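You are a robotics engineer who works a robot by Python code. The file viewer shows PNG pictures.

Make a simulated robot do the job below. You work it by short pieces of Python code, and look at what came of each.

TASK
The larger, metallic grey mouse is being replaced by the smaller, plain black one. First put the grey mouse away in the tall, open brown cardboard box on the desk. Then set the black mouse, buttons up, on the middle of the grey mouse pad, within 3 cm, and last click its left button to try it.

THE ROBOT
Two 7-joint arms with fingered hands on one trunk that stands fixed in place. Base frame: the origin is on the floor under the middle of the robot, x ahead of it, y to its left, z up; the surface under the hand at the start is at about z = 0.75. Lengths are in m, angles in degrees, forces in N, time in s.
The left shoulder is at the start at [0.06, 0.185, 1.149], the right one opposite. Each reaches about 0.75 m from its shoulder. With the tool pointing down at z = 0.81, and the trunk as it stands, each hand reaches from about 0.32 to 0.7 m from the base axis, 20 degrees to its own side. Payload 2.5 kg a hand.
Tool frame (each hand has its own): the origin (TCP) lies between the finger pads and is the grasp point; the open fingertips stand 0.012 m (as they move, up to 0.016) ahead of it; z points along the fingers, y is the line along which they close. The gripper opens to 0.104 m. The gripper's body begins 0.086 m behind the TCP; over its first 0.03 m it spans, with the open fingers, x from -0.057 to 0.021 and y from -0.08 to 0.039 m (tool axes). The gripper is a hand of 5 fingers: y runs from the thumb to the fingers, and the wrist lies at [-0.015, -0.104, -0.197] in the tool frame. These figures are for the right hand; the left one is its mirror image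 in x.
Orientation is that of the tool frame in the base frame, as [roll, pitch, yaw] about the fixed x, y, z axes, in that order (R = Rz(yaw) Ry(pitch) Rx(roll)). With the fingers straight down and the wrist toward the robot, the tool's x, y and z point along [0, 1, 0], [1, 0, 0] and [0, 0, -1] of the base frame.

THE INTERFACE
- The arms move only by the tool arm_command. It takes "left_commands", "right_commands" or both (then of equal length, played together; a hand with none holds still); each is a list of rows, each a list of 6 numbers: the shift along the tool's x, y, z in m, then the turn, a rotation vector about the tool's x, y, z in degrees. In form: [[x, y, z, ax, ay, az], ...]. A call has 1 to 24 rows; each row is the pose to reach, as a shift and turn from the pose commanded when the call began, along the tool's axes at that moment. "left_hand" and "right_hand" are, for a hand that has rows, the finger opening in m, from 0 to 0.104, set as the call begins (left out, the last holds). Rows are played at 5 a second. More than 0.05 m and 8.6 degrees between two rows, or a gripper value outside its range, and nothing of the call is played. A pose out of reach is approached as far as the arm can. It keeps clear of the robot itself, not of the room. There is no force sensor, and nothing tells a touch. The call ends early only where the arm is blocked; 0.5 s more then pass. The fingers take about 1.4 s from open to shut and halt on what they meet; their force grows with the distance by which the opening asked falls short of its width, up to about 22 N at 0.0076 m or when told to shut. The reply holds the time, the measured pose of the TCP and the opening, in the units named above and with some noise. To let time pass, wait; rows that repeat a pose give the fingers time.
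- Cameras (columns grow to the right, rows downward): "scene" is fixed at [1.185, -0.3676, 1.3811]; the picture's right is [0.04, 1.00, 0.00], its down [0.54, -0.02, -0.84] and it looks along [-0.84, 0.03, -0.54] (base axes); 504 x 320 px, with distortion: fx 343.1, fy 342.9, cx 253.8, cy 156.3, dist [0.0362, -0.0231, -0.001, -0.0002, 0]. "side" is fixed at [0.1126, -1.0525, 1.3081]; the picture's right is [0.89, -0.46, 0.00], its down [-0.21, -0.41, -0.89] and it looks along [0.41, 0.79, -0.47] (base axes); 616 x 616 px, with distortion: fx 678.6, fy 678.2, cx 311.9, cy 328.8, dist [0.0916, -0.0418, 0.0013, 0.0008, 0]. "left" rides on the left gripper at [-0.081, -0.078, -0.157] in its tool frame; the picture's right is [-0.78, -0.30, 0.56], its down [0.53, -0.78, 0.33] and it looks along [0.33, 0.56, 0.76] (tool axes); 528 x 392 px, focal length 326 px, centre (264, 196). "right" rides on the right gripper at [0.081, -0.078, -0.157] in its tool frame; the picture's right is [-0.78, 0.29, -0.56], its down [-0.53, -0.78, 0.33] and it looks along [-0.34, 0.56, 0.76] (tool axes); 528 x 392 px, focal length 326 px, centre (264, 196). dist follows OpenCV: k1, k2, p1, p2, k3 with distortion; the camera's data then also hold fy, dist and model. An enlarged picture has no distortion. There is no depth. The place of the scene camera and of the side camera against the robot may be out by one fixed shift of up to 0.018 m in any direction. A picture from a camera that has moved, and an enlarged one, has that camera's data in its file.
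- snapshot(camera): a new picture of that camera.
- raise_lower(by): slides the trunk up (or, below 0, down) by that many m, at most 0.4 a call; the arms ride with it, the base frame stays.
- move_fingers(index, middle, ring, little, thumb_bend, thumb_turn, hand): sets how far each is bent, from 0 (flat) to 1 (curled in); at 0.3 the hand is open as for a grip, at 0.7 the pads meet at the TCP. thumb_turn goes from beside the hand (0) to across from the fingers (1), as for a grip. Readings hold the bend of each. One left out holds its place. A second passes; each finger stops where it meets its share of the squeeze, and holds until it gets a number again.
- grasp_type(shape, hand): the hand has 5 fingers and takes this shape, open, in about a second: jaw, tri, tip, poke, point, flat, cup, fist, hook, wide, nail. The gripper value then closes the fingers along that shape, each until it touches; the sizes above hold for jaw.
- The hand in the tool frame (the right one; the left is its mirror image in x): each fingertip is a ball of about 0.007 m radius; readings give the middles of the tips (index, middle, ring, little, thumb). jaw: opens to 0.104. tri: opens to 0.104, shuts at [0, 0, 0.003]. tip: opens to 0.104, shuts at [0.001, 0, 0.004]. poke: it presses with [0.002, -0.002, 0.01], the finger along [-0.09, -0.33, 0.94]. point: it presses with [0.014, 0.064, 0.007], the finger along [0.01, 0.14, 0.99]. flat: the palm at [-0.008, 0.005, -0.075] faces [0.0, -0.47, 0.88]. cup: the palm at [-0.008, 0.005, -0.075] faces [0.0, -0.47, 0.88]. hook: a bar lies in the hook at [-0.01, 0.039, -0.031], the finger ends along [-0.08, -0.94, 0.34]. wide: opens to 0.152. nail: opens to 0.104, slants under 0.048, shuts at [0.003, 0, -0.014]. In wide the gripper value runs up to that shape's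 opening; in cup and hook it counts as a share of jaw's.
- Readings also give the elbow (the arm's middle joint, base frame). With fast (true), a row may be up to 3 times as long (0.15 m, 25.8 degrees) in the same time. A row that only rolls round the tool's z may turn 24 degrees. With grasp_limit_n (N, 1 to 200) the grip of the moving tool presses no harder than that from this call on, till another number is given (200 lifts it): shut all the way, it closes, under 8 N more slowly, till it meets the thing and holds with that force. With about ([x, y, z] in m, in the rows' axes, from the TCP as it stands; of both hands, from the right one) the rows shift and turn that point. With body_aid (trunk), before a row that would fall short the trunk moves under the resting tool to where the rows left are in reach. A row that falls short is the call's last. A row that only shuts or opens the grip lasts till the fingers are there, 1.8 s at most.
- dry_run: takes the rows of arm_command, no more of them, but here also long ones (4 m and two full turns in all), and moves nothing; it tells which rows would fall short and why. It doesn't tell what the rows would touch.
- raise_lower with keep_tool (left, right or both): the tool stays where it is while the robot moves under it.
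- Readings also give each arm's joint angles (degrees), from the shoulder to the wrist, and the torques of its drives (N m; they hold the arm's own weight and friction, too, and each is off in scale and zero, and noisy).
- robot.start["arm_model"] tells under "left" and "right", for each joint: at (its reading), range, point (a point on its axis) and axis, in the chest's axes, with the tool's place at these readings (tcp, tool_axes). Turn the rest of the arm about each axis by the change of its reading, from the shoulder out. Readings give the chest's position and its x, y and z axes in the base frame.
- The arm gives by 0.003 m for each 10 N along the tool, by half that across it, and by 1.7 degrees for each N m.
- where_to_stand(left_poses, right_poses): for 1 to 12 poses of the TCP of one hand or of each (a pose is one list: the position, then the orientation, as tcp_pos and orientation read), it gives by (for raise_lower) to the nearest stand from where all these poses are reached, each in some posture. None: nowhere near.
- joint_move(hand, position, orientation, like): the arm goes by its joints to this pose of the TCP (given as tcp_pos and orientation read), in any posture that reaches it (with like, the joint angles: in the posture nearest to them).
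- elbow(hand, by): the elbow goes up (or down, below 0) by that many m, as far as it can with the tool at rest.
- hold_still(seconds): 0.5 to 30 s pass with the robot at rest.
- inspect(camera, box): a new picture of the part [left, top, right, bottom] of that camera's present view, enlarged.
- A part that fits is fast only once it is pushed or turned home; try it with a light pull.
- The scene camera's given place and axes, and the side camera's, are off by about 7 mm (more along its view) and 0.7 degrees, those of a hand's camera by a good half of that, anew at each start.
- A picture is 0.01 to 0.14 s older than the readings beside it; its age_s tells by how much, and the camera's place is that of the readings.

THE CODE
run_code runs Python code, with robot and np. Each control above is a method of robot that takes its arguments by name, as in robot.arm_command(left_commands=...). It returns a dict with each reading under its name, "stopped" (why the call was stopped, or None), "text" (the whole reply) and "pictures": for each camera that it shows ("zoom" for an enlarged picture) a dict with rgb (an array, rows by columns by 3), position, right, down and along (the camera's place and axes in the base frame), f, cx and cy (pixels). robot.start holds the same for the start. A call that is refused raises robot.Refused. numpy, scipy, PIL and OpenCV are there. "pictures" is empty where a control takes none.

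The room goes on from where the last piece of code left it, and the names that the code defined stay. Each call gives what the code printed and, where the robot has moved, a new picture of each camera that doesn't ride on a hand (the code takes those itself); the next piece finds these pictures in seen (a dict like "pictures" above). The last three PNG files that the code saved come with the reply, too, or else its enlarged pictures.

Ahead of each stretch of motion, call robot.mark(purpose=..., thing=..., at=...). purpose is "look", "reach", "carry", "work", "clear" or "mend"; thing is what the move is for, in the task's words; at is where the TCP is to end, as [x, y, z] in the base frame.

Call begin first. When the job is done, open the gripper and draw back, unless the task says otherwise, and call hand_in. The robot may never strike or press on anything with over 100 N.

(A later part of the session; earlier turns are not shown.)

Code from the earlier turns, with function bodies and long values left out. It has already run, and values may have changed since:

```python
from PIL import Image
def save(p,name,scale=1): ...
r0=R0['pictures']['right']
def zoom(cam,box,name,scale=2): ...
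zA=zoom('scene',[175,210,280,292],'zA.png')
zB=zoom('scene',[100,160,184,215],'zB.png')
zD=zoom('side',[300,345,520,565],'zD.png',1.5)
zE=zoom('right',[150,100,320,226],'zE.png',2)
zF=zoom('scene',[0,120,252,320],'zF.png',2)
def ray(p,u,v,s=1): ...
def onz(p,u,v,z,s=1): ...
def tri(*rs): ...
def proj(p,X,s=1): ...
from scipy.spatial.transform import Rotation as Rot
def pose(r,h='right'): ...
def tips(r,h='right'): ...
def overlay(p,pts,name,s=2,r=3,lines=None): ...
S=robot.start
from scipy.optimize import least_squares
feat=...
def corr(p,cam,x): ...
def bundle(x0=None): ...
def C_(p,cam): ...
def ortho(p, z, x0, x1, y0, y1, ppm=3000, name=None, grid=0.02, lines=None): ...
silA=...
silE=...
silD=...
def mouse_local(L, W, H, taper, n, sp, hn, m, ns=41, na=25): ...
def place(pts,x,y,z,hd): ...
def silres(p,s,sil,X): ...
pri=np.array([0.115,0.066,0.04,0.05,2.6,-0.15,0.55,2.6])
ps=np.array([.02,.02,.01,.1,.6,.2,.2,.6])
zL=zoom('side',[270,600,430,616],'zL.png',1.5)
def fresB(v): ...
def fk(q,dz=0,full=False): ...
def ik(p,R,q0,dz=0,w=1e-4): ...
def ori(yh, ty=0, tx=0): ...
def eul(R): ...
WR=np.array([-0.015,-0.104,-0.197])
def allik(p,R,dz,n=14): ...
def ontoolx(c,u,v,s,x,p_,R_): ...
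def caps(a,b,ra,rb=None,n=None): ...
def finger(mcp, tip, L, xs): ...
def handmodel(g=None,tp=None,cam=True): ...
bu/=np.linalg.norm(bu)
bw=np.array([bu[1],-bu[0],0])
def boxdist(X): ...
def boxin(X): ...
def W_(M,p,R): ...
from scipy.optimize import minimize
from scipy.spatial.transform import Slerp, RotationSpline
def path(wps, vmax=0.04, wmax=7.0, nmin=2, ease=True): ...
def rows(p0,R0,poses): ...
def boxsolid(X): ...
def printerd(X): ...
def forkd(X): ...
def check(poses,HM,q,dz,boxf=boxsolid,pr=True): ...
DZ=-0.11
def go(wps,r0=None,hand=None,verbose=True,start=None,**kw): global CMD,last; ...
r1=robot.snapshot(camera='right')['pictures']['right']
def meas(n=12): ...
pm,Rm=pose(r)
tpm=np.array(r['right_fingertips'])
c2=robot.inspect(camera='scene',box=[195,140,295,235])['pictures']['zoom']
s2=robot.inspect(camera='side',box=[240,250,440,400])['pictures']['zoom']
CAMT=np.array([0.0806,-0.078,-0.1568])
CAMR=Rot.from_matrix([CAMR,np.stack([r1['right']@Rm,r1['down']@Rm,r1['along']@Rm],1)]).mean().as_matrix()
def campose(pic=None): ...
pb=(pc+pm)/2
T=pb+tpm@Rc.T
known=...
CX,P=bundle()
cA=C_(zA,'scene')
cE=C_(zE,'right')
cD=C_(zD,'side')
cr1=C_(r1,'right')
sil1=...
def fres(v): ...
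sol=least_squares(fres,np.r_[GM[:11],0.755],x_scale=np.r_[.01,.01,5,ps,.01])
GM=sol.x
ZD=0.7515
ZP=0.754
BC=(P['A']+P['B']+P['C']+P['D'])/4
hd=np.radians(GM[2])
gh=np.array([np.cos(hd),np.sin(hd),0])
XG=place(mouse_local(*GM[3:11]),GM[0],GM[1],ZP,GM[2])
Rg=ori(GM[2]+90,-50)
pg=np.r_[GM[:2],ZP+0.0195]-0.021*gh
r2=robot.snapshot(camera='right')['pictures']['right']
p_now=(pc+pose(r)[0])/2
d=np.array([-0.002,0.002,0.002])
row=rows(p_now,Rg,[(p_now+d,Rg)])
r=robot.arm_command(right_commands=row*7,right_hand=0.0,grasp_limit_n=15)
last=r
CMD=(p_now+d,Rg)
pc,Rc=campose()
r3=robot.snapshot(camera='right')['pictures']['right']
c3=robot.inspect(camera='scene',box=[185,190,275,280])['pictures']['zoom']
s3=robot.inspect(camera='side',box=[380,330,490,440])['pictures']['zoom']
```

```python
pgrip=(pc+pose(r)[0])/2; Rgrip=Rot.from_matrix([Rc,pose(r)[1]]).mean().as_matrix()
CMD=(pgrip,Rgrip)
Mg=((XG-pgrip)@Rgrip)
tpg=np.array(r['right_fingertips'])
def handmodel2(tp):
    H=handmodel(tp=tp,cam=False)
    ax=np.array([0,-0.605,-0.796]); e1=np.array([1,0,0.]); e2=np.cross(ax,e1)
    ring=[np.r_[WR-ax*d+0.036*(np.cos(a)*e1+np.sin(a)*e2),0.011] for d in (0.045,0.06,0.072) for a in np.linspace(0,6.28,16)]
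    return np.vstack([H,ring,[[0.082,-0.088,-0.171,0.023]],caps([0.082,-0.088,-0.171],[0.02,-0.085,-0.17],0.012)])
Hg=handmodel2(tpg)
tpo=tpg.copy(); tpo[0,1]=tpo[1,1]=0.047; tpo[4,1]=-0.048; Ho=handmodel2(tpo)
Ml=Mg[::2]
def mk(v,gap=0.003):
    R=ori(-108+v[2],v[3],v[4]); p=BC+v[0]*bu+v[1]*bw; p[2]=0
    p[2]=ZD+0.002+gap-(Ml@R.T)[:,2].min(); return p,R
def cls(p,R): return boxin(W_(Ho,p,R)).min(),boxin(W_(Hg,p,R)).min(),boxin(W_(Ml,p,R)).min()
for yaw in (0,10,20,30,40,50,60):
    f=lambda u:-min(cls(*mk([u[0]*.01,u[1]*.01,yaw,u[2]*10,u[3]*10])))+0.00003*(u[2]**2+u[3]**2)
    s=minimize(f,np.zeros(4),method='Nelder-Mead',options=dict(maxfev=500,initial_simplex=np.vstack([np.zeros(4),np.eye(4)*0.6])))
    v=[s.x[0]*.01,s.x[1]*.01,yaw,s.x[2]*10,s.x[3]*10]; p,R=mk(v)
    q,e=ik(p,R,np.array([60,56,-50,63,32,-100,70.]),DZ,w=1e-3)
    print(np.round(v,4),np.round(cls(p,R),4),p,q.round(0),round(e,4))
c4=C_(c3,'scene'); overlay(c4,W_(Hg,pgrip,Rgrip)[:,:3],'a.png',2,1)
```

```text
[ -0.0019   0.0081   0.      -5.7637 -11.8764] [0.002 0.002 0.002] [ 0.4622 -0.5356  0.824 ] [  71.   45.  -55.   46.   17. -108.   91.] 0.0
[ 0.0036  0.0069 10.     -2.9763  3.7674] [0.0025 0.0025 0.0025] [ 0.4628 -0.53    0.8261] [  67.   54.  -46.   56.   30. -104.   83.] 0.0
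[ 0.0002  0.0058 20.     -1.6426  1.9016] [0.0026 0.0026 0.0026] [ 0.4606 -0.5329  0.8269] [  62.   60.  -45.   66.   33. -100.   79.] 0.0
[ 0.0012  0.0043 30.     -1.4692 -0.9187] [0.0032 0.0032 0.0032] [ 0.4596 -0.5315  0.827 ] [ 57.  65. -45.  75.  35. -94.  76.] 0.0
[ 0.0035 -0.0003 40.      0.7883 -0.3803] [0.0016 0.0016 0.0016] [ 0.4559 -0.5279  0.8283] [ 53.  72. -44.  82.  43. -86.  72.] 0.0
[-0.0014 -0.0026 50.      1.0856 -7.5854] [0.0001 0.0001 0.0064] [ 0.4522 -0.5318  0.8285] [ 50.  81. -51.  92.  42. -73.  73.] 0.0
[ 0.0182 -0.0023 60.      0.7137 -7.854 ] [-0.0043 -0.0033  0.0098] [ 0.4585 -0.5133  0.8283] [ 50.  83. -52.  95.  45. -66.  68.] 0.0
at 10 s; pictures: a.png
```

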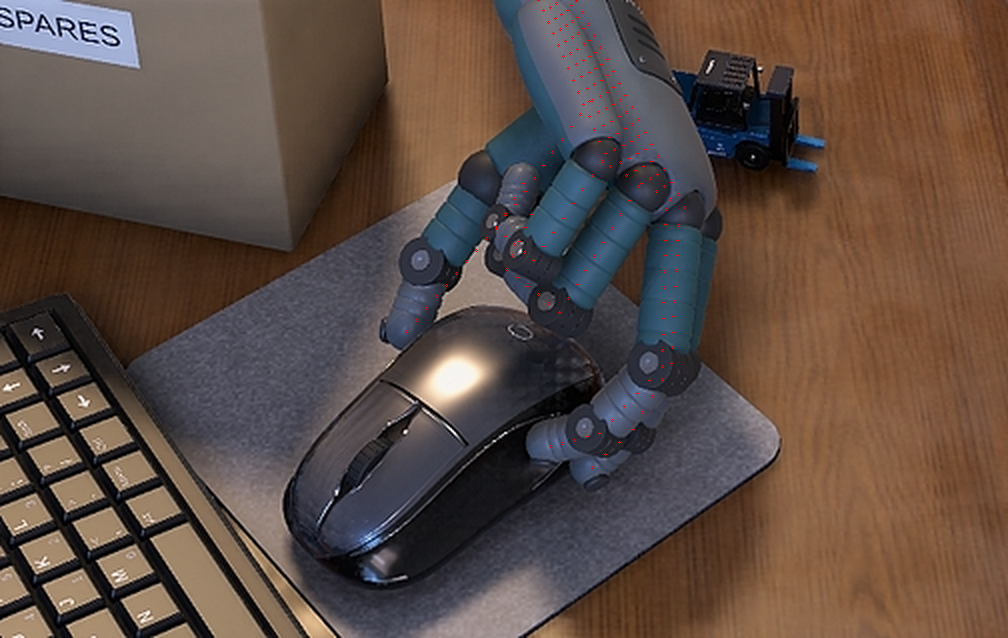

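```python
vbox=[0.0012,0.0043,30,-1.5,-0.9]; pbox,Rbox=mk(vbox)
pabove=pbox.copy(); pabove[2]=0.99
HM=np.vstack([Hg,np.hstack([Ml,np.zeros((len(Ml),1))])])
WP=[(pgrip+[-0.002,0.002,0.05],Rgrip),(np.array([0.605,-0.405,0.92]),ori(25,-41)),(np.array([0.55,-0.46,0.99]),ori(-25,-22)),(pabove,Rbox)]
PP=path([CMD]+WP)
q=check(PP,HM,np.array(r['right_joint angles']),DZ)
print(robot.dry_run(right_commands=rows(*CMD,PP))['text'])
print(robot.dry_run(right_commands=rows(*CMD,PP[::2]+[PP[-1],(pbox,Rbox)]))['text'])
```

```text
0 [ 0.617 -0.393  0.795] box 0.042 arm-box 0.040 prn 0.219 fork 0.036 desk 0.023 [ 44.  54. -41.  77.  46. -35. -42.] 0.0000
1 [ 0.615 -0.393  0.83 ] box 0.052 arm-box 0.059 prn 0.219 fork 0.068 desk 0.058 [ 47.  56. -40.  81.  47. -41. -42.] 0.0000
2 [ 0.613 -0.395  0.864] box 0.067 arm-box 0.085 prn 0.213 fork 0.104 desk 0.089 [ 52.  56. -39.  82.  46. -49. -38.] 0.0000
3 [ 0.609 -0.399  0.895] box 0.062 arm-box 0.110 prn 0.201 fork 0.124 desk 0.116 [ 58.  54. -39.  82.  43. -59. -32.] 0.0000
4 [ 0.606 -0.404  0.917] box 0.058 arm-box 0.127 prn 0.189 fork 0.140 desk 0.134 [ 64.  51. -39.  79.  40. -68. -26.] 0.0000
5 [ 0.601 -0.409  0.931] box 0.059 arm-box 0.137 prn 0.182 fork 0.151 desk 0.145 [ 68.  48. -39.  76.  37. -75. -21.] 0.0000
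6 [ 0.596 -0.415  0.945] box 0.054 arm-box 0.146 prn 0.175 fork 0.162 desk 0.154 [ 72.  46. -39.  72.  35. -80. -17.] 0.0000
7 [ 0.59  -0.421  0.956] box 0.047 arm-box 0.153 prn 0.170 fork 0.173 desk 0.163 [ 76.  44. -40.  69.  33. -85. -13.] 0.0000
8 [ 0.584 -0.428  0.967] box 0.043 arm-box 0.160 prn 0.164 fork 0.182 desk 0.171 [ 79.  43. -40.  66.  31. -88.  -9.] 0.0000
9 [ 0.577 -0.435  0.976] box 0.041 arm-box 0.166 prn 0.159 fork 0.190 desk 0.177 [ 81.  42. -40.  63.  29. -91.  -6.] 0.0000
10 [ 0.569 -0.442  0.983] box 0.041 arm-box 0.171 prn 0.154 fork 0.196 desk 0.182 [ 83.  42. -40.  61.  27. -93.  -2.] 0.0000
11 [ 0.561 -0.45   0.987] box 0.039 arm-box 0.174 prn 0.150 fork 0.201 desk 0.185 [ 84.  42. -39.  60.  25. -95.   2.] 0.0000
12 [ 0.553 -0.457  0.99 ] box 0.037 arm-box 0.175 prn 0.148 fork 0.204 desk 0.185 [ 85.  42. -39.  59.  24. -97.   6.] 0.0000
13 [ 0.545 -0.464  0.99 ] box 0.035 arm-box 0.176 prn 0.145 fork 0.205 desk 0.184 [ 85.  43. -38.  59.  22. -99.  10.] 0.0000
14 [ 0.536 -0.472  0.99 ] box 0.032 arm-box 0.175 prn 0.143 fork 0.206 desk 0.181 [  84.   44.  -37.   60.   21. -100.   15.] 0.0000
15 [ 0.527 -0.48   0.99 ] box 0.030 arm-box 0.175 prn 0.141 fork 0.207 desk 0.179 [  84.   45.  -37.   60.   19. -102.   20.] 0.0000
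16 [ 0.517 -0.488  0.99 ] box 0.028 arm-box 0.175 prn 0.137 fork 0.209 desk 0.177 [  83.   46.  -36.   61.   18. -104.   25.] 0.0000
17 [ 0.507 -0.496  0.99 ] box 0.026 arm-box 0.176 prn 0.130 fork 0.210 desk 0.175 [  82.   47.  -34.   62.   17. -106.   30.] 0.0000
18 [ 0.496 -0.504  0.99 ] box 0.024 arm-box 0.177 prn 0.123 fork 0.212 desk 0.173 [  82.   48.  -33.   63.   16. -108.   35.] 0.0000
19 [ 0.485 -0.513  0.99 ] box 0.022 arm-box 0.178 prn 0.117 fork 0.214 desk 0.171 [  81.   50.  -32.   64.   15. -110.   40.] 0.0000
20 [ 0.473 -0.522  0.99 ] box 0.021 arm-box 0.180 prn 0.112 fork 0.217 desk 0.170 [  80.   51.  -30.   65.   14. -112.   44.] 0.0000
21 [ 0.464 -0.528  0.99 ] box 0.019 arm-box 0.184 prn 0.108 fork 0.219 desk 0.169 [  81.   53.  -32.   65.   16. -113.   49.] 0.0000
22 [ 0.46  -0.531  0.99 ] box 0.019 arm-box 0.189 prn 0.106 fork 0.221 desk 0.168 [  82.   55.  -36.   65.   20. -113.   53.] 0.0000
every row is in reach
right fingertips at the last pose, as now bent (base frame): [[0.477, -0.57, 0.987], [0.458, -0.567, 0.987], [0.435, -0.529, 1.046], [0.424, -0.53, 1.052], [0.451, -0.491, 0.987]]
every row is in reach
right fingertips at the last pose, as now bent (base frame): [[0.477, -0.57, 0.824], [0.458, -0.566, 0.824], [0.435, -0.529, 0.883], [0.424, -0.53, 0.889], [0.451, -0.491, 0.824]]
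at 10 s; pictures: scene, side
```

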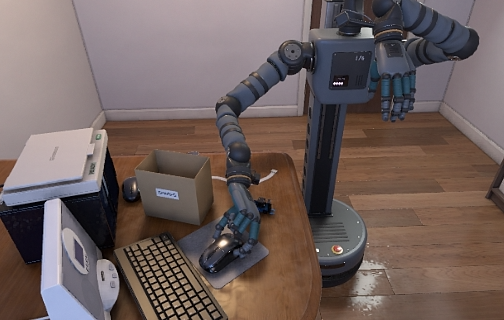

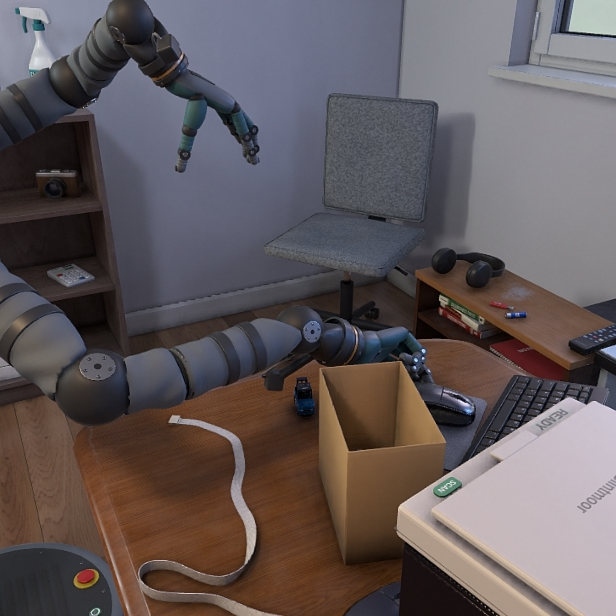

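```python
robot.mark(purpose='carry',thing='grey mouse',at=[float(a) for a in pbox])
r=go([(pgrip+[-0.002,0.001,0.04],Rgrip),(np.array([0.611,-0.397,0.875]),ori(39,-47.5))],vmax=0.03)
print(r['right_fingertips'])
r4=robot.snapshot(camera='right')['pictures']['right']; pc,Rc=campose(r4); save(r4,'r4.png',2)
pn_=(pc+pose(r)[0])/2
c4=robot.inspect(camera='scene',box=[175,150,285,260])['pictures']['zoom']; overlay(C_(c4,'scene'),W_(Mg,pn_,Rc)[::3],'c4.png',2,1)
s4=robot.inspect(camera='side',box=[340,240,500,400])['pictures']['zoom']; overlay(C_(s4,'side'),W_(Mg,pn_,Rc)[::3],'s4.png',1.5,1)
```

```text
rows 5 stopped None t 11.3 tcp [ 0.6099 -0.3974  0.8745] err [-0.0011 -0.0004 -0.0005] rot err 0.40 grip 0.0148 q [53.2, 56.4, -38.0, 83.9, 46.1, -52.9, -36.1] elbow [0.1964, -0.4038, 0.9553] chest [0.0042, -0.0003, 1.0392]
[[0.0088, 0.0194, 0.0042], [-0.0087, 0.0123, 0.0036], [-0.0246, -0.0072, -0.0546], [-0.0359, -0.0071, -0.0616], [0.0003, -0.0133, 0.0026]]
at 12 s; pictures: scene, side, r4.png, c4.png, s4.png
```

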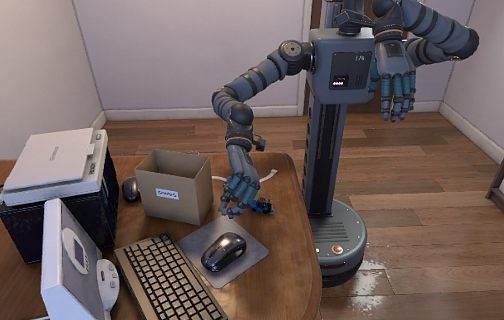

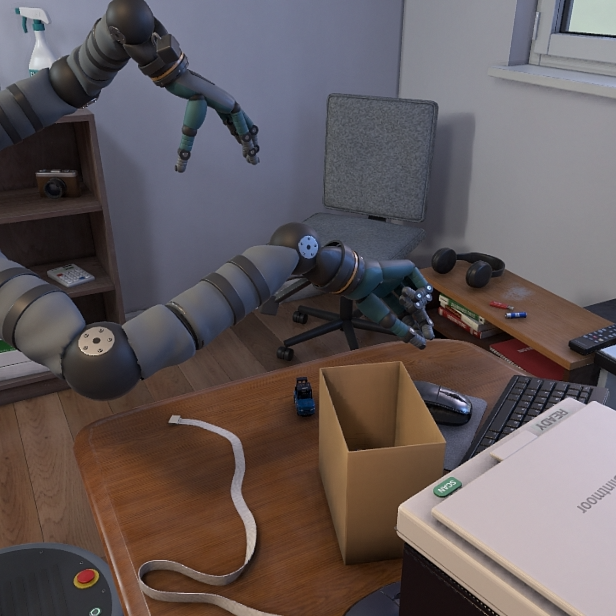

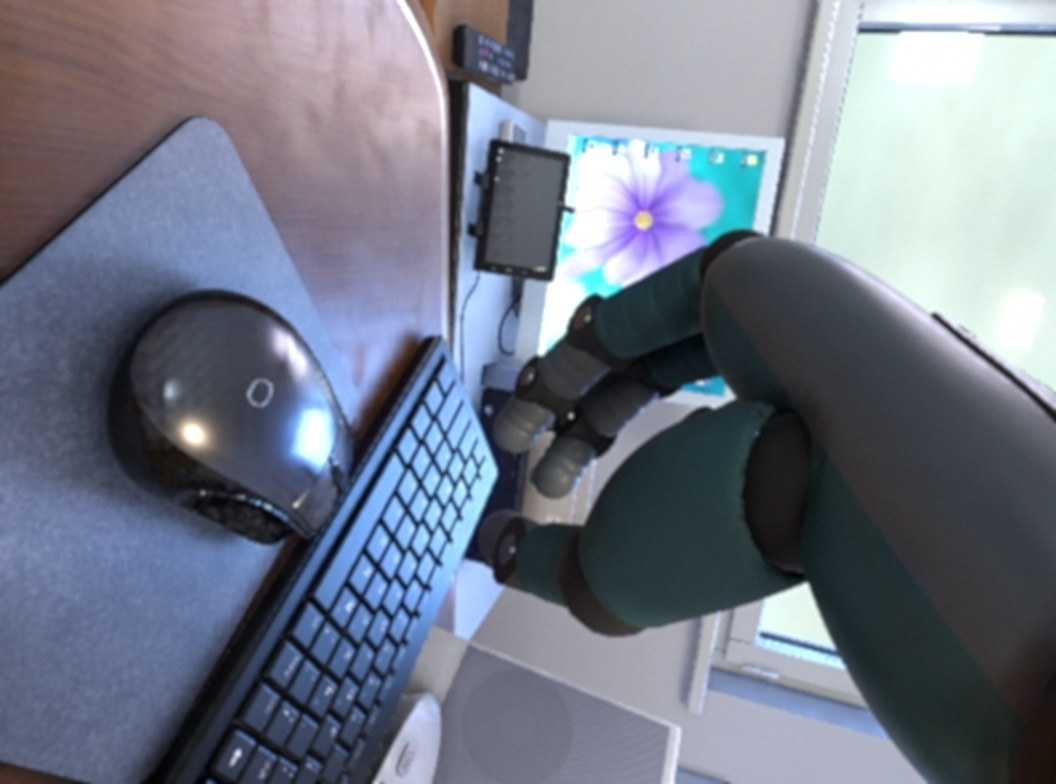

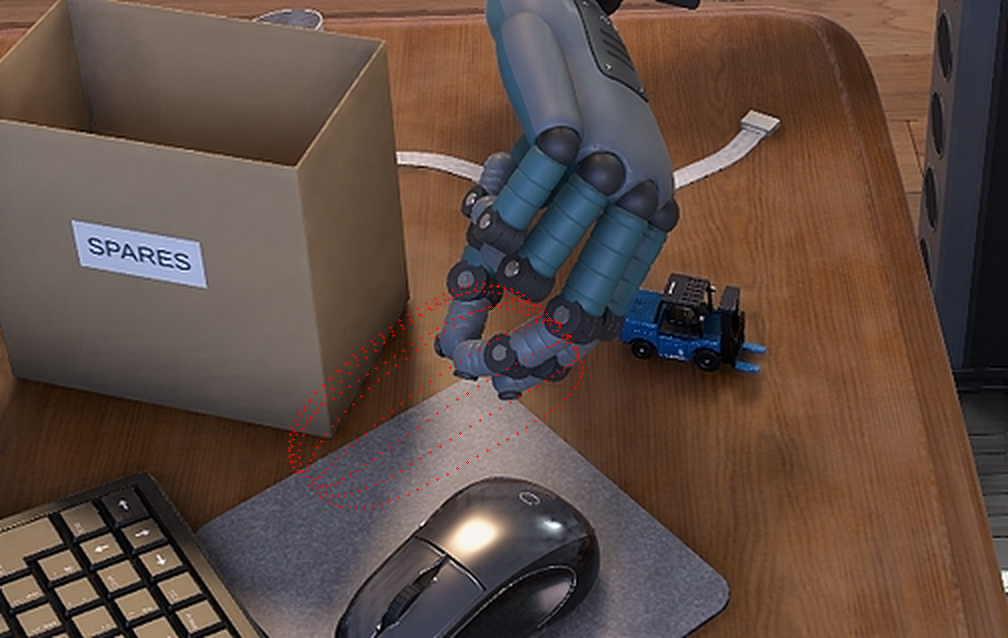

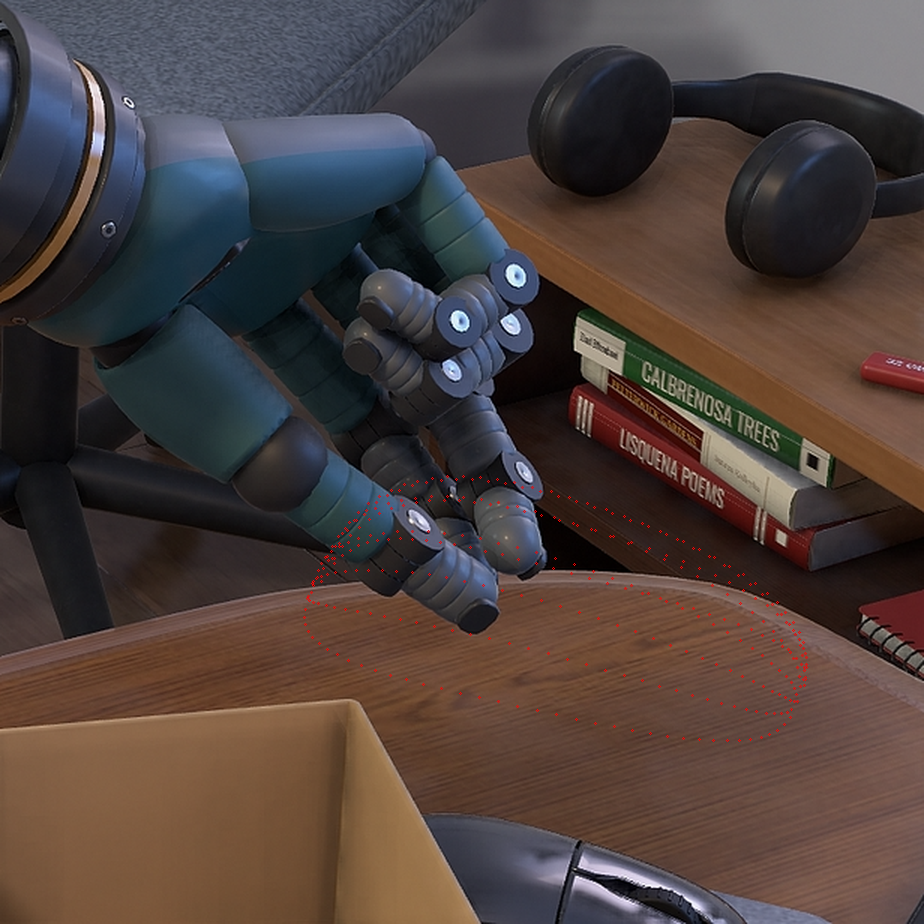

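```python
zA2=zoom('scene',[175,210,280,292],'zA2.png')
zD2=zoom('side',[380,330,490,440],'zD2.png',1.5)
zR=zoom('right',[40,130,200,290],'zR.png',2)
for al in (25,30,35,40,45):
  for back in (0.016,0.021):
    a=np.radians(al); hT=0.007+0.0085*np.sin(a)+0.0035*np.cos(a)
    pg_=np.r_[GM[:2],ZP+hT]-back*gh; Rg_=ori(GM[2]+90,-al)
    Ml=((XG-pg_)@Rg_)[::2]; out=[]
    for gap in (0.003,0.015):
        best=None
        for y0 in (2.5,4):
            f=lambda u:-min(cls(*mk([u[0]*.01,u[1]*.01,u[4]*10,u[2]*10,u[3]*10],gap)))+0.00003*(u[2]**2+u[3]**2)
            s=minimize(f,np.zeros(5),method='Nelder-Mead',options=dict(maxfev=500,initial_simplex=np.array([0,0,0,0,y0])+np.vstack([np.zeros(5),np.eye(5)*0.6])))
            if best is None or s.fun<best.fun: best=s
        out.append((gap,round(-best.fun,4),best.x.round(1)))
    print(al,back,out)
```

```text
zA2.png (319, 504, 3) 1341.8 354.5 -210.0
zD2.png (616, 616, 3) 3811.1 -379.2 -6.3
zR.png (392, 528, 3) 800.0 616.8 161.7
25 0.016 [(0.003, np.float64(-0.0049), array([-0.7,  0.9,  0.7,  0.9,  3.4])), (0.015, np.float64(-0.0036), array([-1.3,  0.9,  0.3, -0.2,  3.6]))]
25 0.021 [(0.003, np.float64(-0.0048), array([-0.6,  1.4,  0.5,  0.3,  2.9])), (0.015, np.float64(-0.0031), array([-0.6,  1.3,  0.9,  0. ,  2.7]))]
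30 0.016 [(0.003, np.float64(-0.0037), array([0.5, 0.9, 0. , 0.1, 3.4])), (0.015, np.float64(-0.0016), array([-1. ,  0.8,  0.4, -0.3,  3.4]))]
30 0.021 [(0.003, np.float64(-0.0032), array([-0.9,  1.3,  0.3, -0.1,  2.8])), (0.015, np.float64(-0.0012), array([-0.2,  1.1,  0.8, -0.3,  2.7]))]
35 0.016 [(0.003, np.float64(-0.0016), array([0.4, 0.8, 0.3, 0.3, 3.3])), (0.015, np.float64(0.0004), array([ 0.5,  0.6,  0.4, -0.4,  3.3]))]
35 0.021 [(0.003, np.float64(-0.0011), array([0. , 1.1, 0.6, 0.3, 2.7])), (0.015, np.float64(0.0007), array([ 0.2,  1. ,  0.3, -1.2,  2.7]))]
40 0.016 [(0.003, np.float64(0.0001), array([0.2, 0.6, 0.4, 0.3, 3.2])), (0.015, np.float64(0.0015), array([-0.2,  0.6,  0.2, -0.4,  3.2]))]
40 0.021 [(0.003, np.float64(0.0007), array([1.3, 1. , 0.7, 0.5, 2.6])), (0.015, np.float64(0.0017), array([-0.4,  0.9,  0.3, -0.6,  2.7]))]
45 0.016 [(0.003, np.float64(0.002), array([ 0.2,  0.5,  0.1, -0.1,  3.1])), (0.015, np.float64(0.0024), array([-0. ,  0.5, -0.1, -0.5,  3.1]))]
45 0.021 [(0.003, np.float64(0.0027), array([-0. ,  0.8,  0.1, -0.4,  2.6])), (0.015, np.float64(0.0027), array([-0.2,  0.8,  0.1, -0.4,  2.6]))]
at 12 s; pictures: zA2.png, zD2.png, zR.png
```

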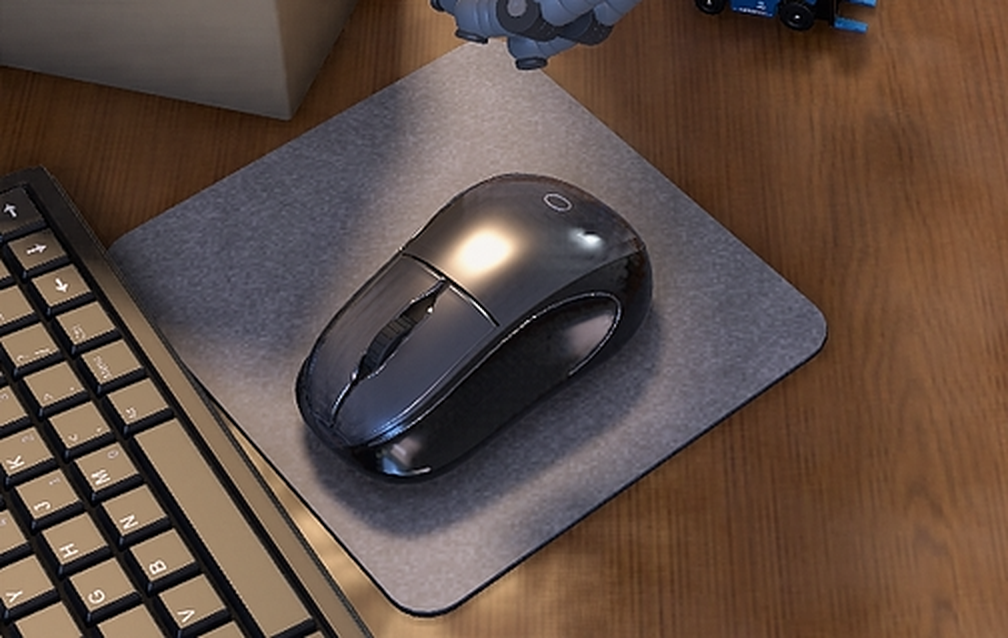

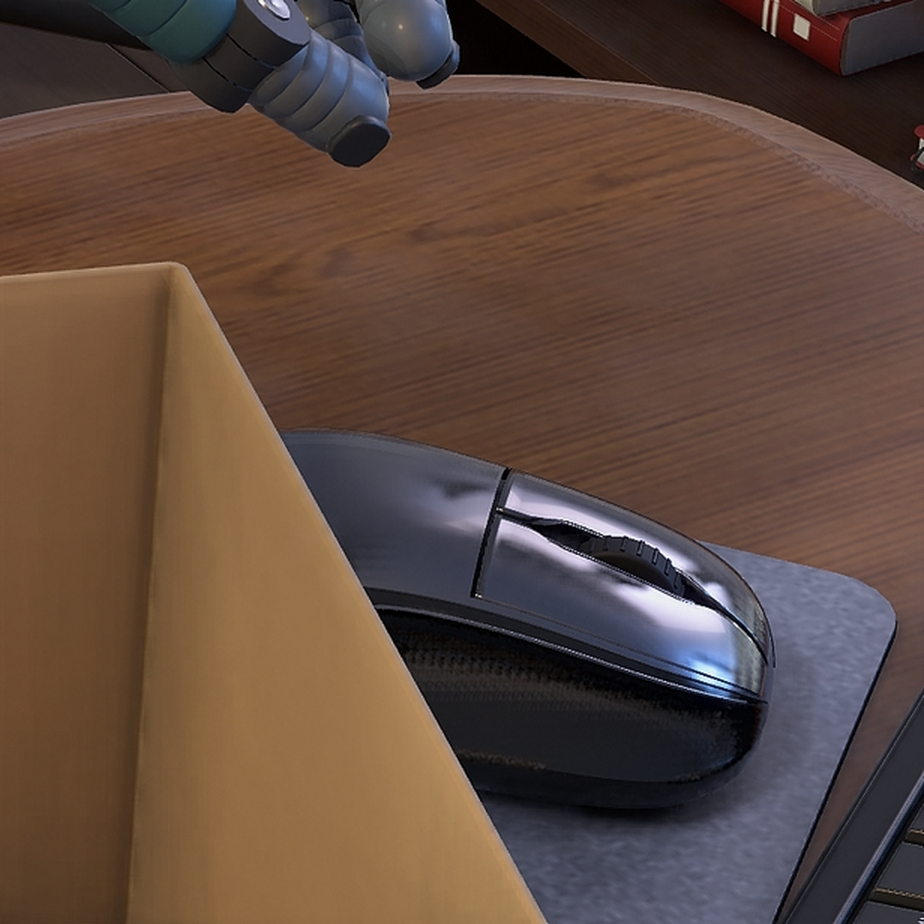

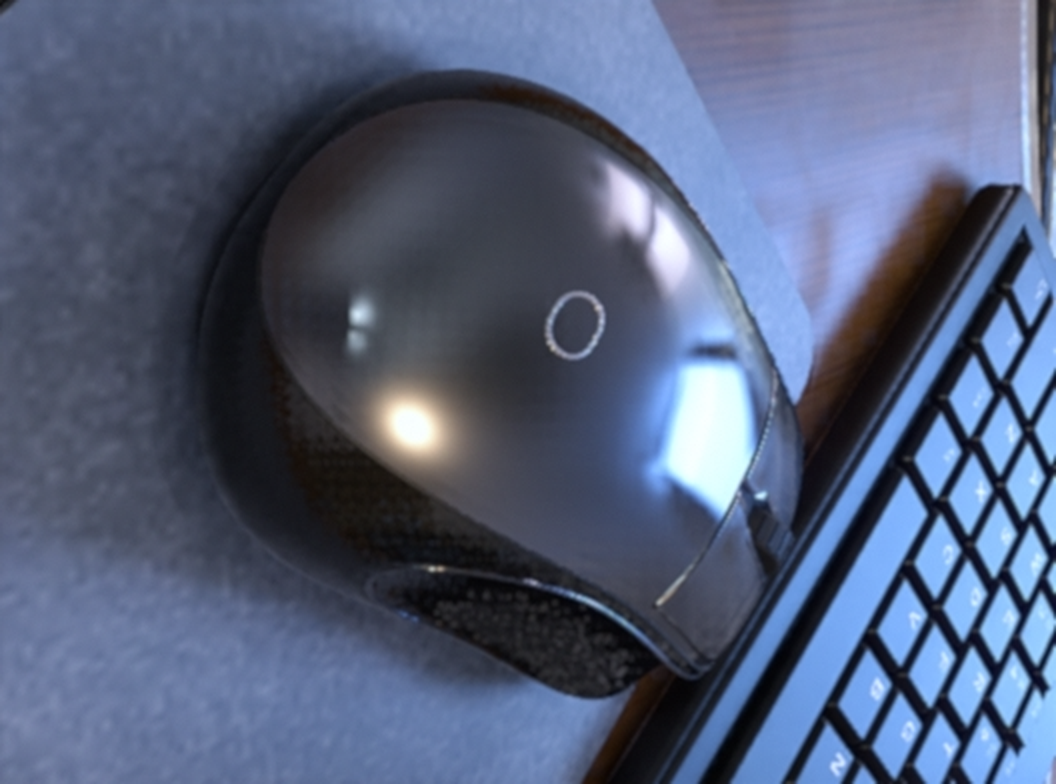

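```python
cA2=C_(zA2,'scene'); cR=C_(zR,'right'); cD2=C_(zD2,'side')
lg=tri(ray(cA2,557,202,2),ray(cR,575,325,2)); sL=tri(ray(cA2,499,327,2),ray(cD2,507,469,1.5)); sR=tri(ray(cA2,402,254,2),ray(cD2,473,597,1.5),ray(cR,656,607,2))
print(lg,sL,sR); print(lg[0]-P['logo'],sL[0]-P['seamL'],sR[0]-P['seamR'])
# near pad edge (top side) : scene line as plane, low hand-camera rays
o1,d1=ray(cA,520,52,2); _,d2=ray(cA,810,300,2); nrm=np.cross(d1,d2)
for pic,pts in ((r2,[(506,149),(405,292),(268,492),(76,776)]),(r3,[(495,156),(400,287),(270,471),(62,778)])):
    for c in (C_(pic,'right'),):
        for uv in pts:
            o,d=ray(c,*uv,2); X=o+d*((o1-o)@nrm)/(d@nrm); print(X)
for nm,pic in (('r2',r2),('r3',r3),('r4',r4)): a,B=campose(pic); print(nm,a,eul(B))
im=Image.fromarray(r2['rgb']).crop((100,50,300,290)).resize((800,960),Image.LANCZOS); im.save('a.png')
print(robot.snapshot(camera='right')['pictures']['right']['position'])
```

```text
(array([ 0.6033, -0.3806,  0.7877]), [0.0008, 0.0008]) (array([ 0.6498, -0.3978,  0.7868]), [0.0001, 0.0001]) (array([ 0.621 , -0.4265,  0.7866]), [0.0006, 0.0005, 0.0008])
[-0.0039  0.0043 -0.0005] [-0.0033  0.0046 -0.0004] [-0.0032  0.0045 -0.0005]
[ 0.6119 -0.3062  0.7517]
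[ 0.565  -0.3426  0.7512]
[ 0.527  -0.3724  0.7513]
[ 0.4966 -0.3964  0.7515]
[ 0.615  -0.3043  0.7525]
[ 0.5697 -0.3394  0.752 ]
[ 0.5315 -0.3693  0.7519]
[ 0.4963 -0.3974  0.7525]
r2 [ 0.6197 -0.3972  0.7703] [-179.9861   50.3158  134.3464]
r3 [ 0.6172 -0.3943  0.7758] [179.9855  50.3335 134.4064]
r4 [ 0.6098 -0.3969  0.8727] [179.6747  47.1095 128.8611]
[ 0.442  -0.3145  0.9201]
at 12 s; pictures: a.png
```

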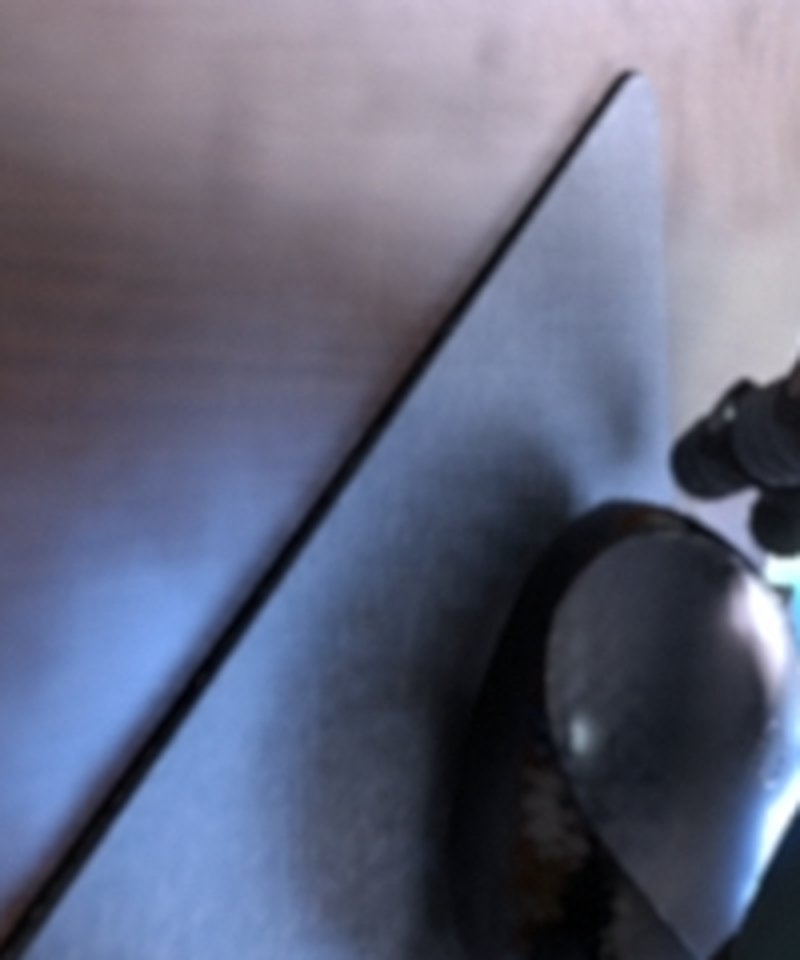

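```python
ZP=0.752; ZD=0.750
a,B=campose(r2); ti=a+B@[0.01,0.0573,0.0031]; print(ti)
for z in (ti[2],0.752,0.748): print((proj(C_(r2,'right'),[ti[0],ti[1],z])+0.5-[100,50])*4)
G2=GM.copy(); G2[:2]+=[-0.0034,0.0044]; G2[2]=GM[2]; G2[5]=GM[5]+0.001
XG=place(mouse_local(*G2[3:11]),G2[0],G2[1],ZP+0.0005,G2[2])
overlay(cR,XG[::3],'a.png',2,1)
tp_c=np.array([[0.0085,0.041,0.0036],[-0.0085,0.037,0.0036],[0,-0.041,0.0028]])
def gpose(al,back,roll,hi=0.0078):
    R=Rot.from_rotvec(gh*np.radians(roll)).as_matrix()@ori(G2[2]+90,-al)
    p=np.r_[G2[:2],0]-back*gh; p[2]=ZP+hi-(tp_c@R.T)[0,2]
    return p,R
for al,back,roll in ((42,0.014,2),(42,0.018,2),(45,0.014,2),(45,0.018,2),(40,0.016,2)):
    p,R=gpose(al,back,roll); print(al,back,roll,p,'tip heights',(p+tp_c@R.T)[:,2]-ZP,'along',(p+tp_c@R.T-np.r_[G2[:2],0])@gh,'open',(p+np.array([[0.01,0.0573,0.0031],[0,-0.0595,0.002]])@R.T)[:,2]-ZP)
    Ml=((XG-p)@R)[::2]
    f=lambda u:-min(cls(*mk([u[0]*.01,u[1]*.01,u[4]*10,u[2]*10,u[3]*10],0.004)))+0.00003*(u[2]**2+u[3]**2)
    s=minimize(f,np.zeros(5),method='Nelder-Mead',options=dict(maxfev=600,initial_simplex=np.array([0,0.5,0,0,3])+np.vstack([np.zeros(5),np.eye(5)*0.6])))
    print('    ',-s.fun,s.x)
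```

```text
[ 0.6579 -0.3543  0.7606]
[[701.232  466.1858]]
[[651.7981 456.9229]]
[[629.1249 452.6743]]
42 0.014 2 [ 0.6196 -0.3961  0.7667] tip heights [0.0078 0.019  0.0112] along [-0.0179 -0.0053 -0.0121] open [0.0077 0.0112]
     0.00016784721376089564 [-0.6829  0.5613  0.1003  0.1395  3.2892]
42 0.018 2 [ 0.6168 -0.3932  0.7667] tip heights [0.0078 0.019  0.0112] along [-0.0219 -0.0093 -0.0161] open [0.0077 0.0112]
     0.0006698488995538494 [ 0.231   0.8001  0.0973 -0.1973  2.9567]
45 0.014 2 [ 0.6196 -0.3961  0.7669] tip heights [0.0078 0.0197 0.0115] along [-0.0175 -0.0054 -0.012 ] open [0.0077 0.0114]
     0.001276995857161655 [1.0014 0.5046 0.1465 0.2221 3.2095]
45 0.018 2 [ 0.6168 -0.3932  0.7669] tip heights [0.0078 0.0197 0.0115] along [-0.0215 -0.0094 -0.016 ] open [0.0077 0.0114]
     0.0019022172421231643 [-0.0696  0.7253  0.1665 -0.0676  2.8867]
40 0.016 2 [ 0.6182 -0.3946  0.7666] tip heights [0.0078 0.0186 0.011 ] along [-0.0202 -0.0072 -0.0142] open [0.0078 0.011 ]
     -0.0002216815929958454 [-0.1956  0.7203  0.4678  0.5309  3.1326]
at 12 s; pictures: a.png
```

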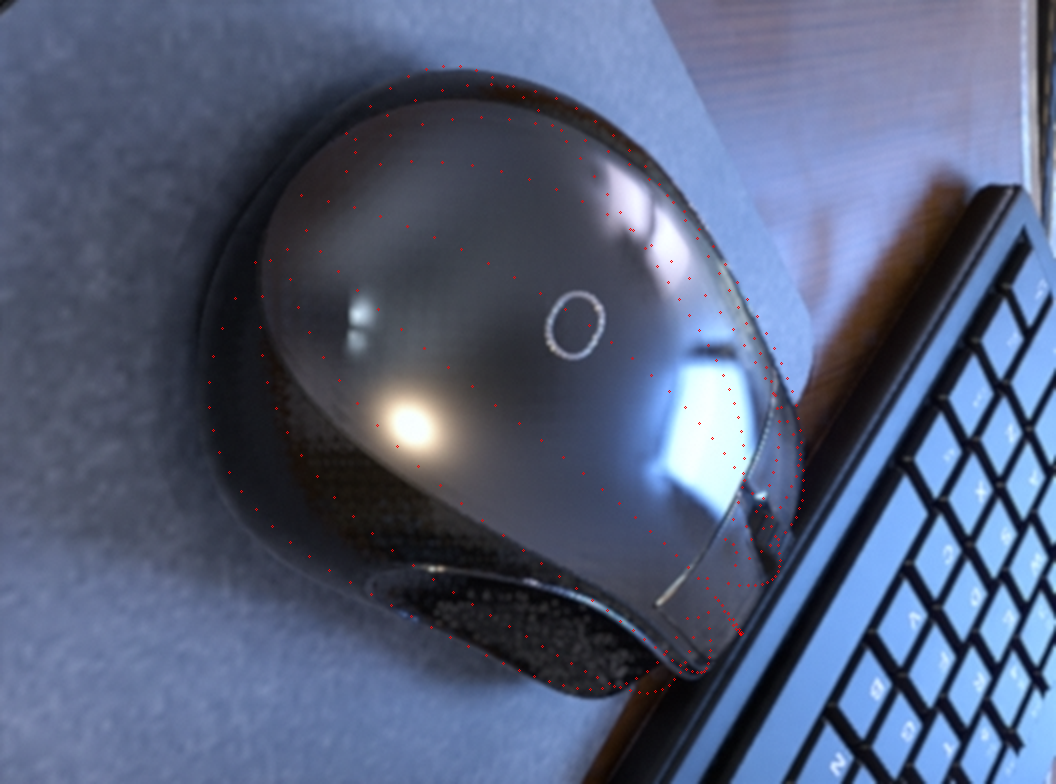

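```python
pg,Rg=gpose(44,0.017,2.5,hi=0.0085)
robot.mark(purpose='mend',thing='grey mouse',at=[float(a) for a in pg])
pc,Rc=campose(); CMD=((pc+pose(r)[0]+CMD[0])/3,Rot.from_matrix([Rc,pose(r)[1]]).mean().as_matrix())
def play(PP,hand=None,**kw):
    global last,CMD
    if hand is not None: kw['right_hand']=hand
    last=robot.arm_command(right_commands=rows(*CMD,PP),**kw); CMD=PP[-1]
    p,R=pose(last); pc,Rc=campose()
    print('rows',len(PP),'stopped',last['stopped'],'t',last['clock'],'tcp',p,'err',p-CMD[0],'errcam',pc-CMD[0],'rot err',Rot.from_matrix(Rc@CMD[1].T).as_rotvec(degrees=True),'grip',last['right_grip_width'],'\n q',last['right_joint angles'],'elbow',last['right_elbow'],'tips',last['right_fingertips'],'torques',last['right_joint torques'])
    return last
sl=Slerp([0,1],Rot.from_matrix([CMD[1],Rg]))
PP=[]
for f,g in zip((0.06,0.15,0.26,0.38,0.51,0.65,0.8,0.93,1.0),(0.1,0.25,0.45,0.65,0.85,1,1,1,1)):
    p=CMD[0]+(pg-CMD[0])*np.array([g,g,f]); PP.append((p,sl(g).as_matrix()))
r=play(PP,hand=0.098)
r5=robot.snapshot(camera='right')['pictures']['right']; save(r5,'r5.png',2)
c5=robot.inspect(camera='scene',box=[195,215,265,270])['pictures']['zoom']; save(c5,'c5.png',2)
```

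```text
rows 9 stopped None t 13.9 tcp [ 0.6182 -0.3948  0.7693] err [ 0.0007 -0.0009  0.0021] errcam [ 0.0013 -0.0004  0.0022] rot err [-0.5067  0.0618 -0.0577] grip 0.0951 
 q [43.9, 52.4, -39.5, 71.7, 54.9, -34.8, -48.6] elbow [0.1906, -0.3894, 0.9236] tips [[0.0084, 0.0558, 0.0028], [-0.0085, 0.0563, 0.0042], [-0.0246, -0.0072, -0.0546], [-0.0359, -0.0071, -0.0616], [0.0004, -0.0572, 0.0016]] torques [6.71, 4.49, 4.54, 2.41, -0.06, 0.81, 0.17]
at 14 s; pictures: scene, side, r5.png, c5.png
```

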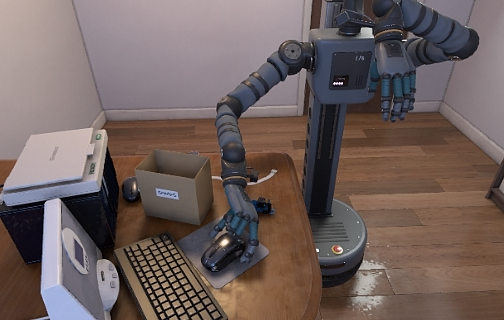

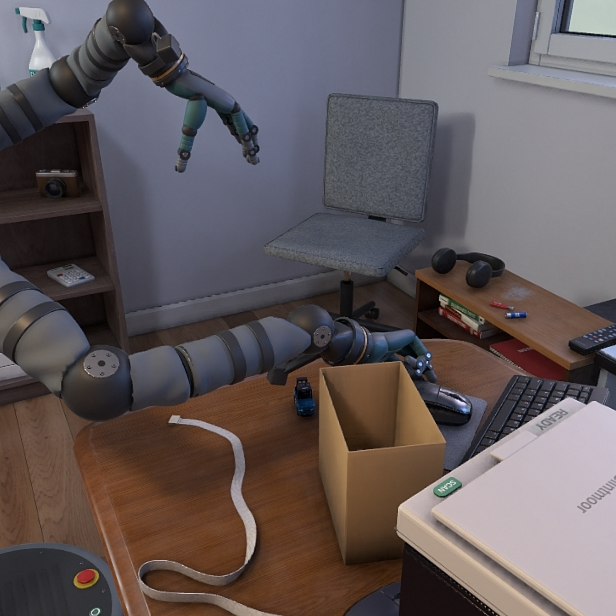

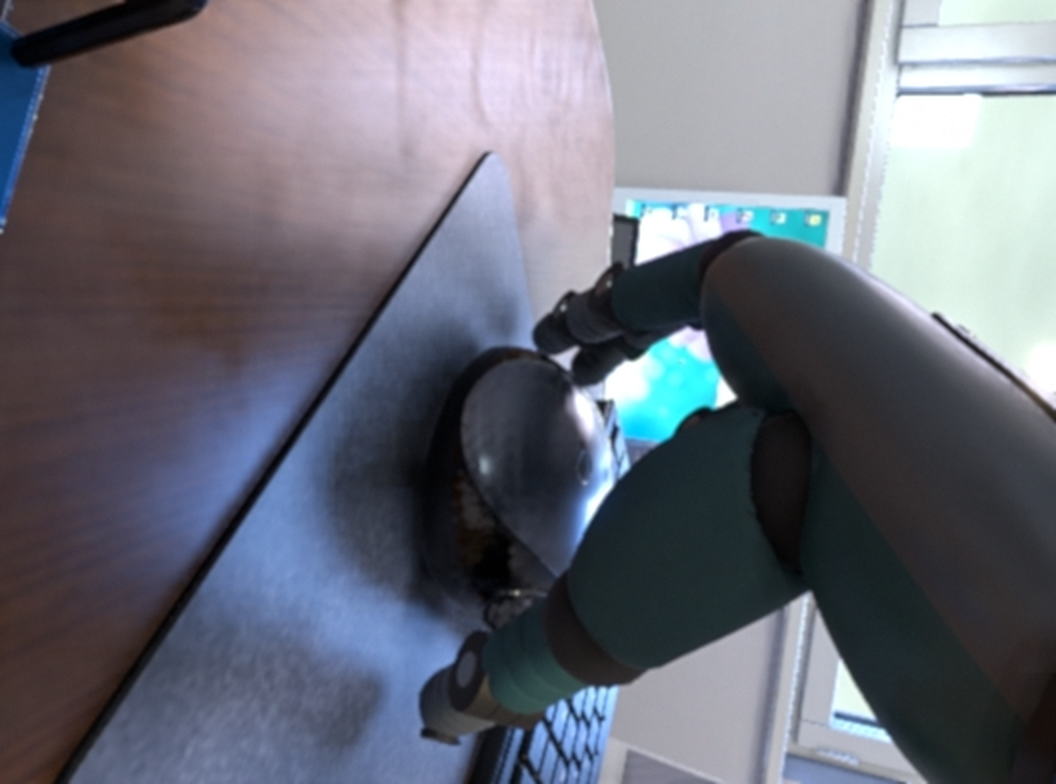

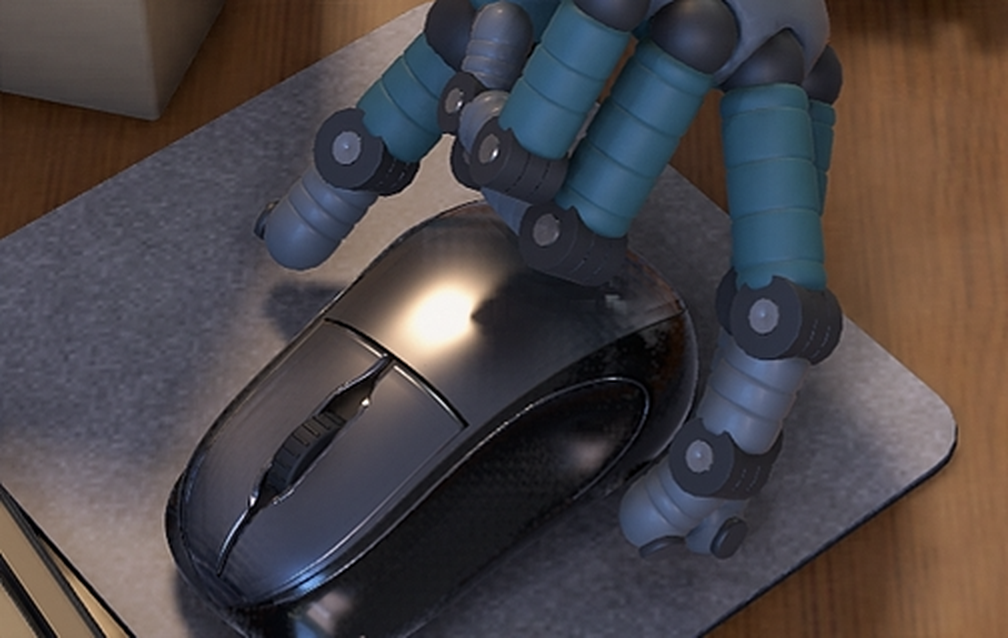

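```python
pc,Rc=campose(); pn_=(pc+pose(r)[0])/2
CMD=(pn_,Rc)
tgt=(pn_+[-0.0008,0.0005,-0.0036],Rg)
r=play([tgt]*6,hand=0.0,grasp_limit_n=16)
r6=robot.snapshot(camera='right')['pictures']['right']; save(r6,'r6.png',2)
c6=robot.inspect(camera='scene',box=[195,215,265,270])['pictures']['zoom']; save(c6,'c6.png',2)
pc,Rc=campose(r6); print(((pc+pose(r)[0])/2+np.array(r['right_fingertips'])@Rc.T)[:,2]-ZP)
```

```text
rows 6 stopped None t 15.6 tcp [ 0.6176 -0.3924  0.7653] err [-0.0001  0.0017 -0.0005] errcam [-0.0004  0.0013  0.0006] rot err [ 0.2705 -0.2389 -0.0846] grip 0.0647 
 q [43.2, 52.4, -39.3, 71.6, 55.7, -33.8, -48.7] elbow [0.1895, -0.3888, 0.9245] tips [[0.008, 0.0405, 0.0044], [-0.0088, 0.0358, 0.0035], [-0.0246, -0.0072, -0.0546], [-0.0359, -0.0071, -0.0616], [0.0, -0.0426, 0.0029]] torques [5.56, 4.5, 3.54, 1.55, -0.03, 0.35, 0.04]
[0.0071 0.0192 0.0698 0.0827 0.0096]
at 16 s; pictures: scene, side, r6.png, c6.png
```

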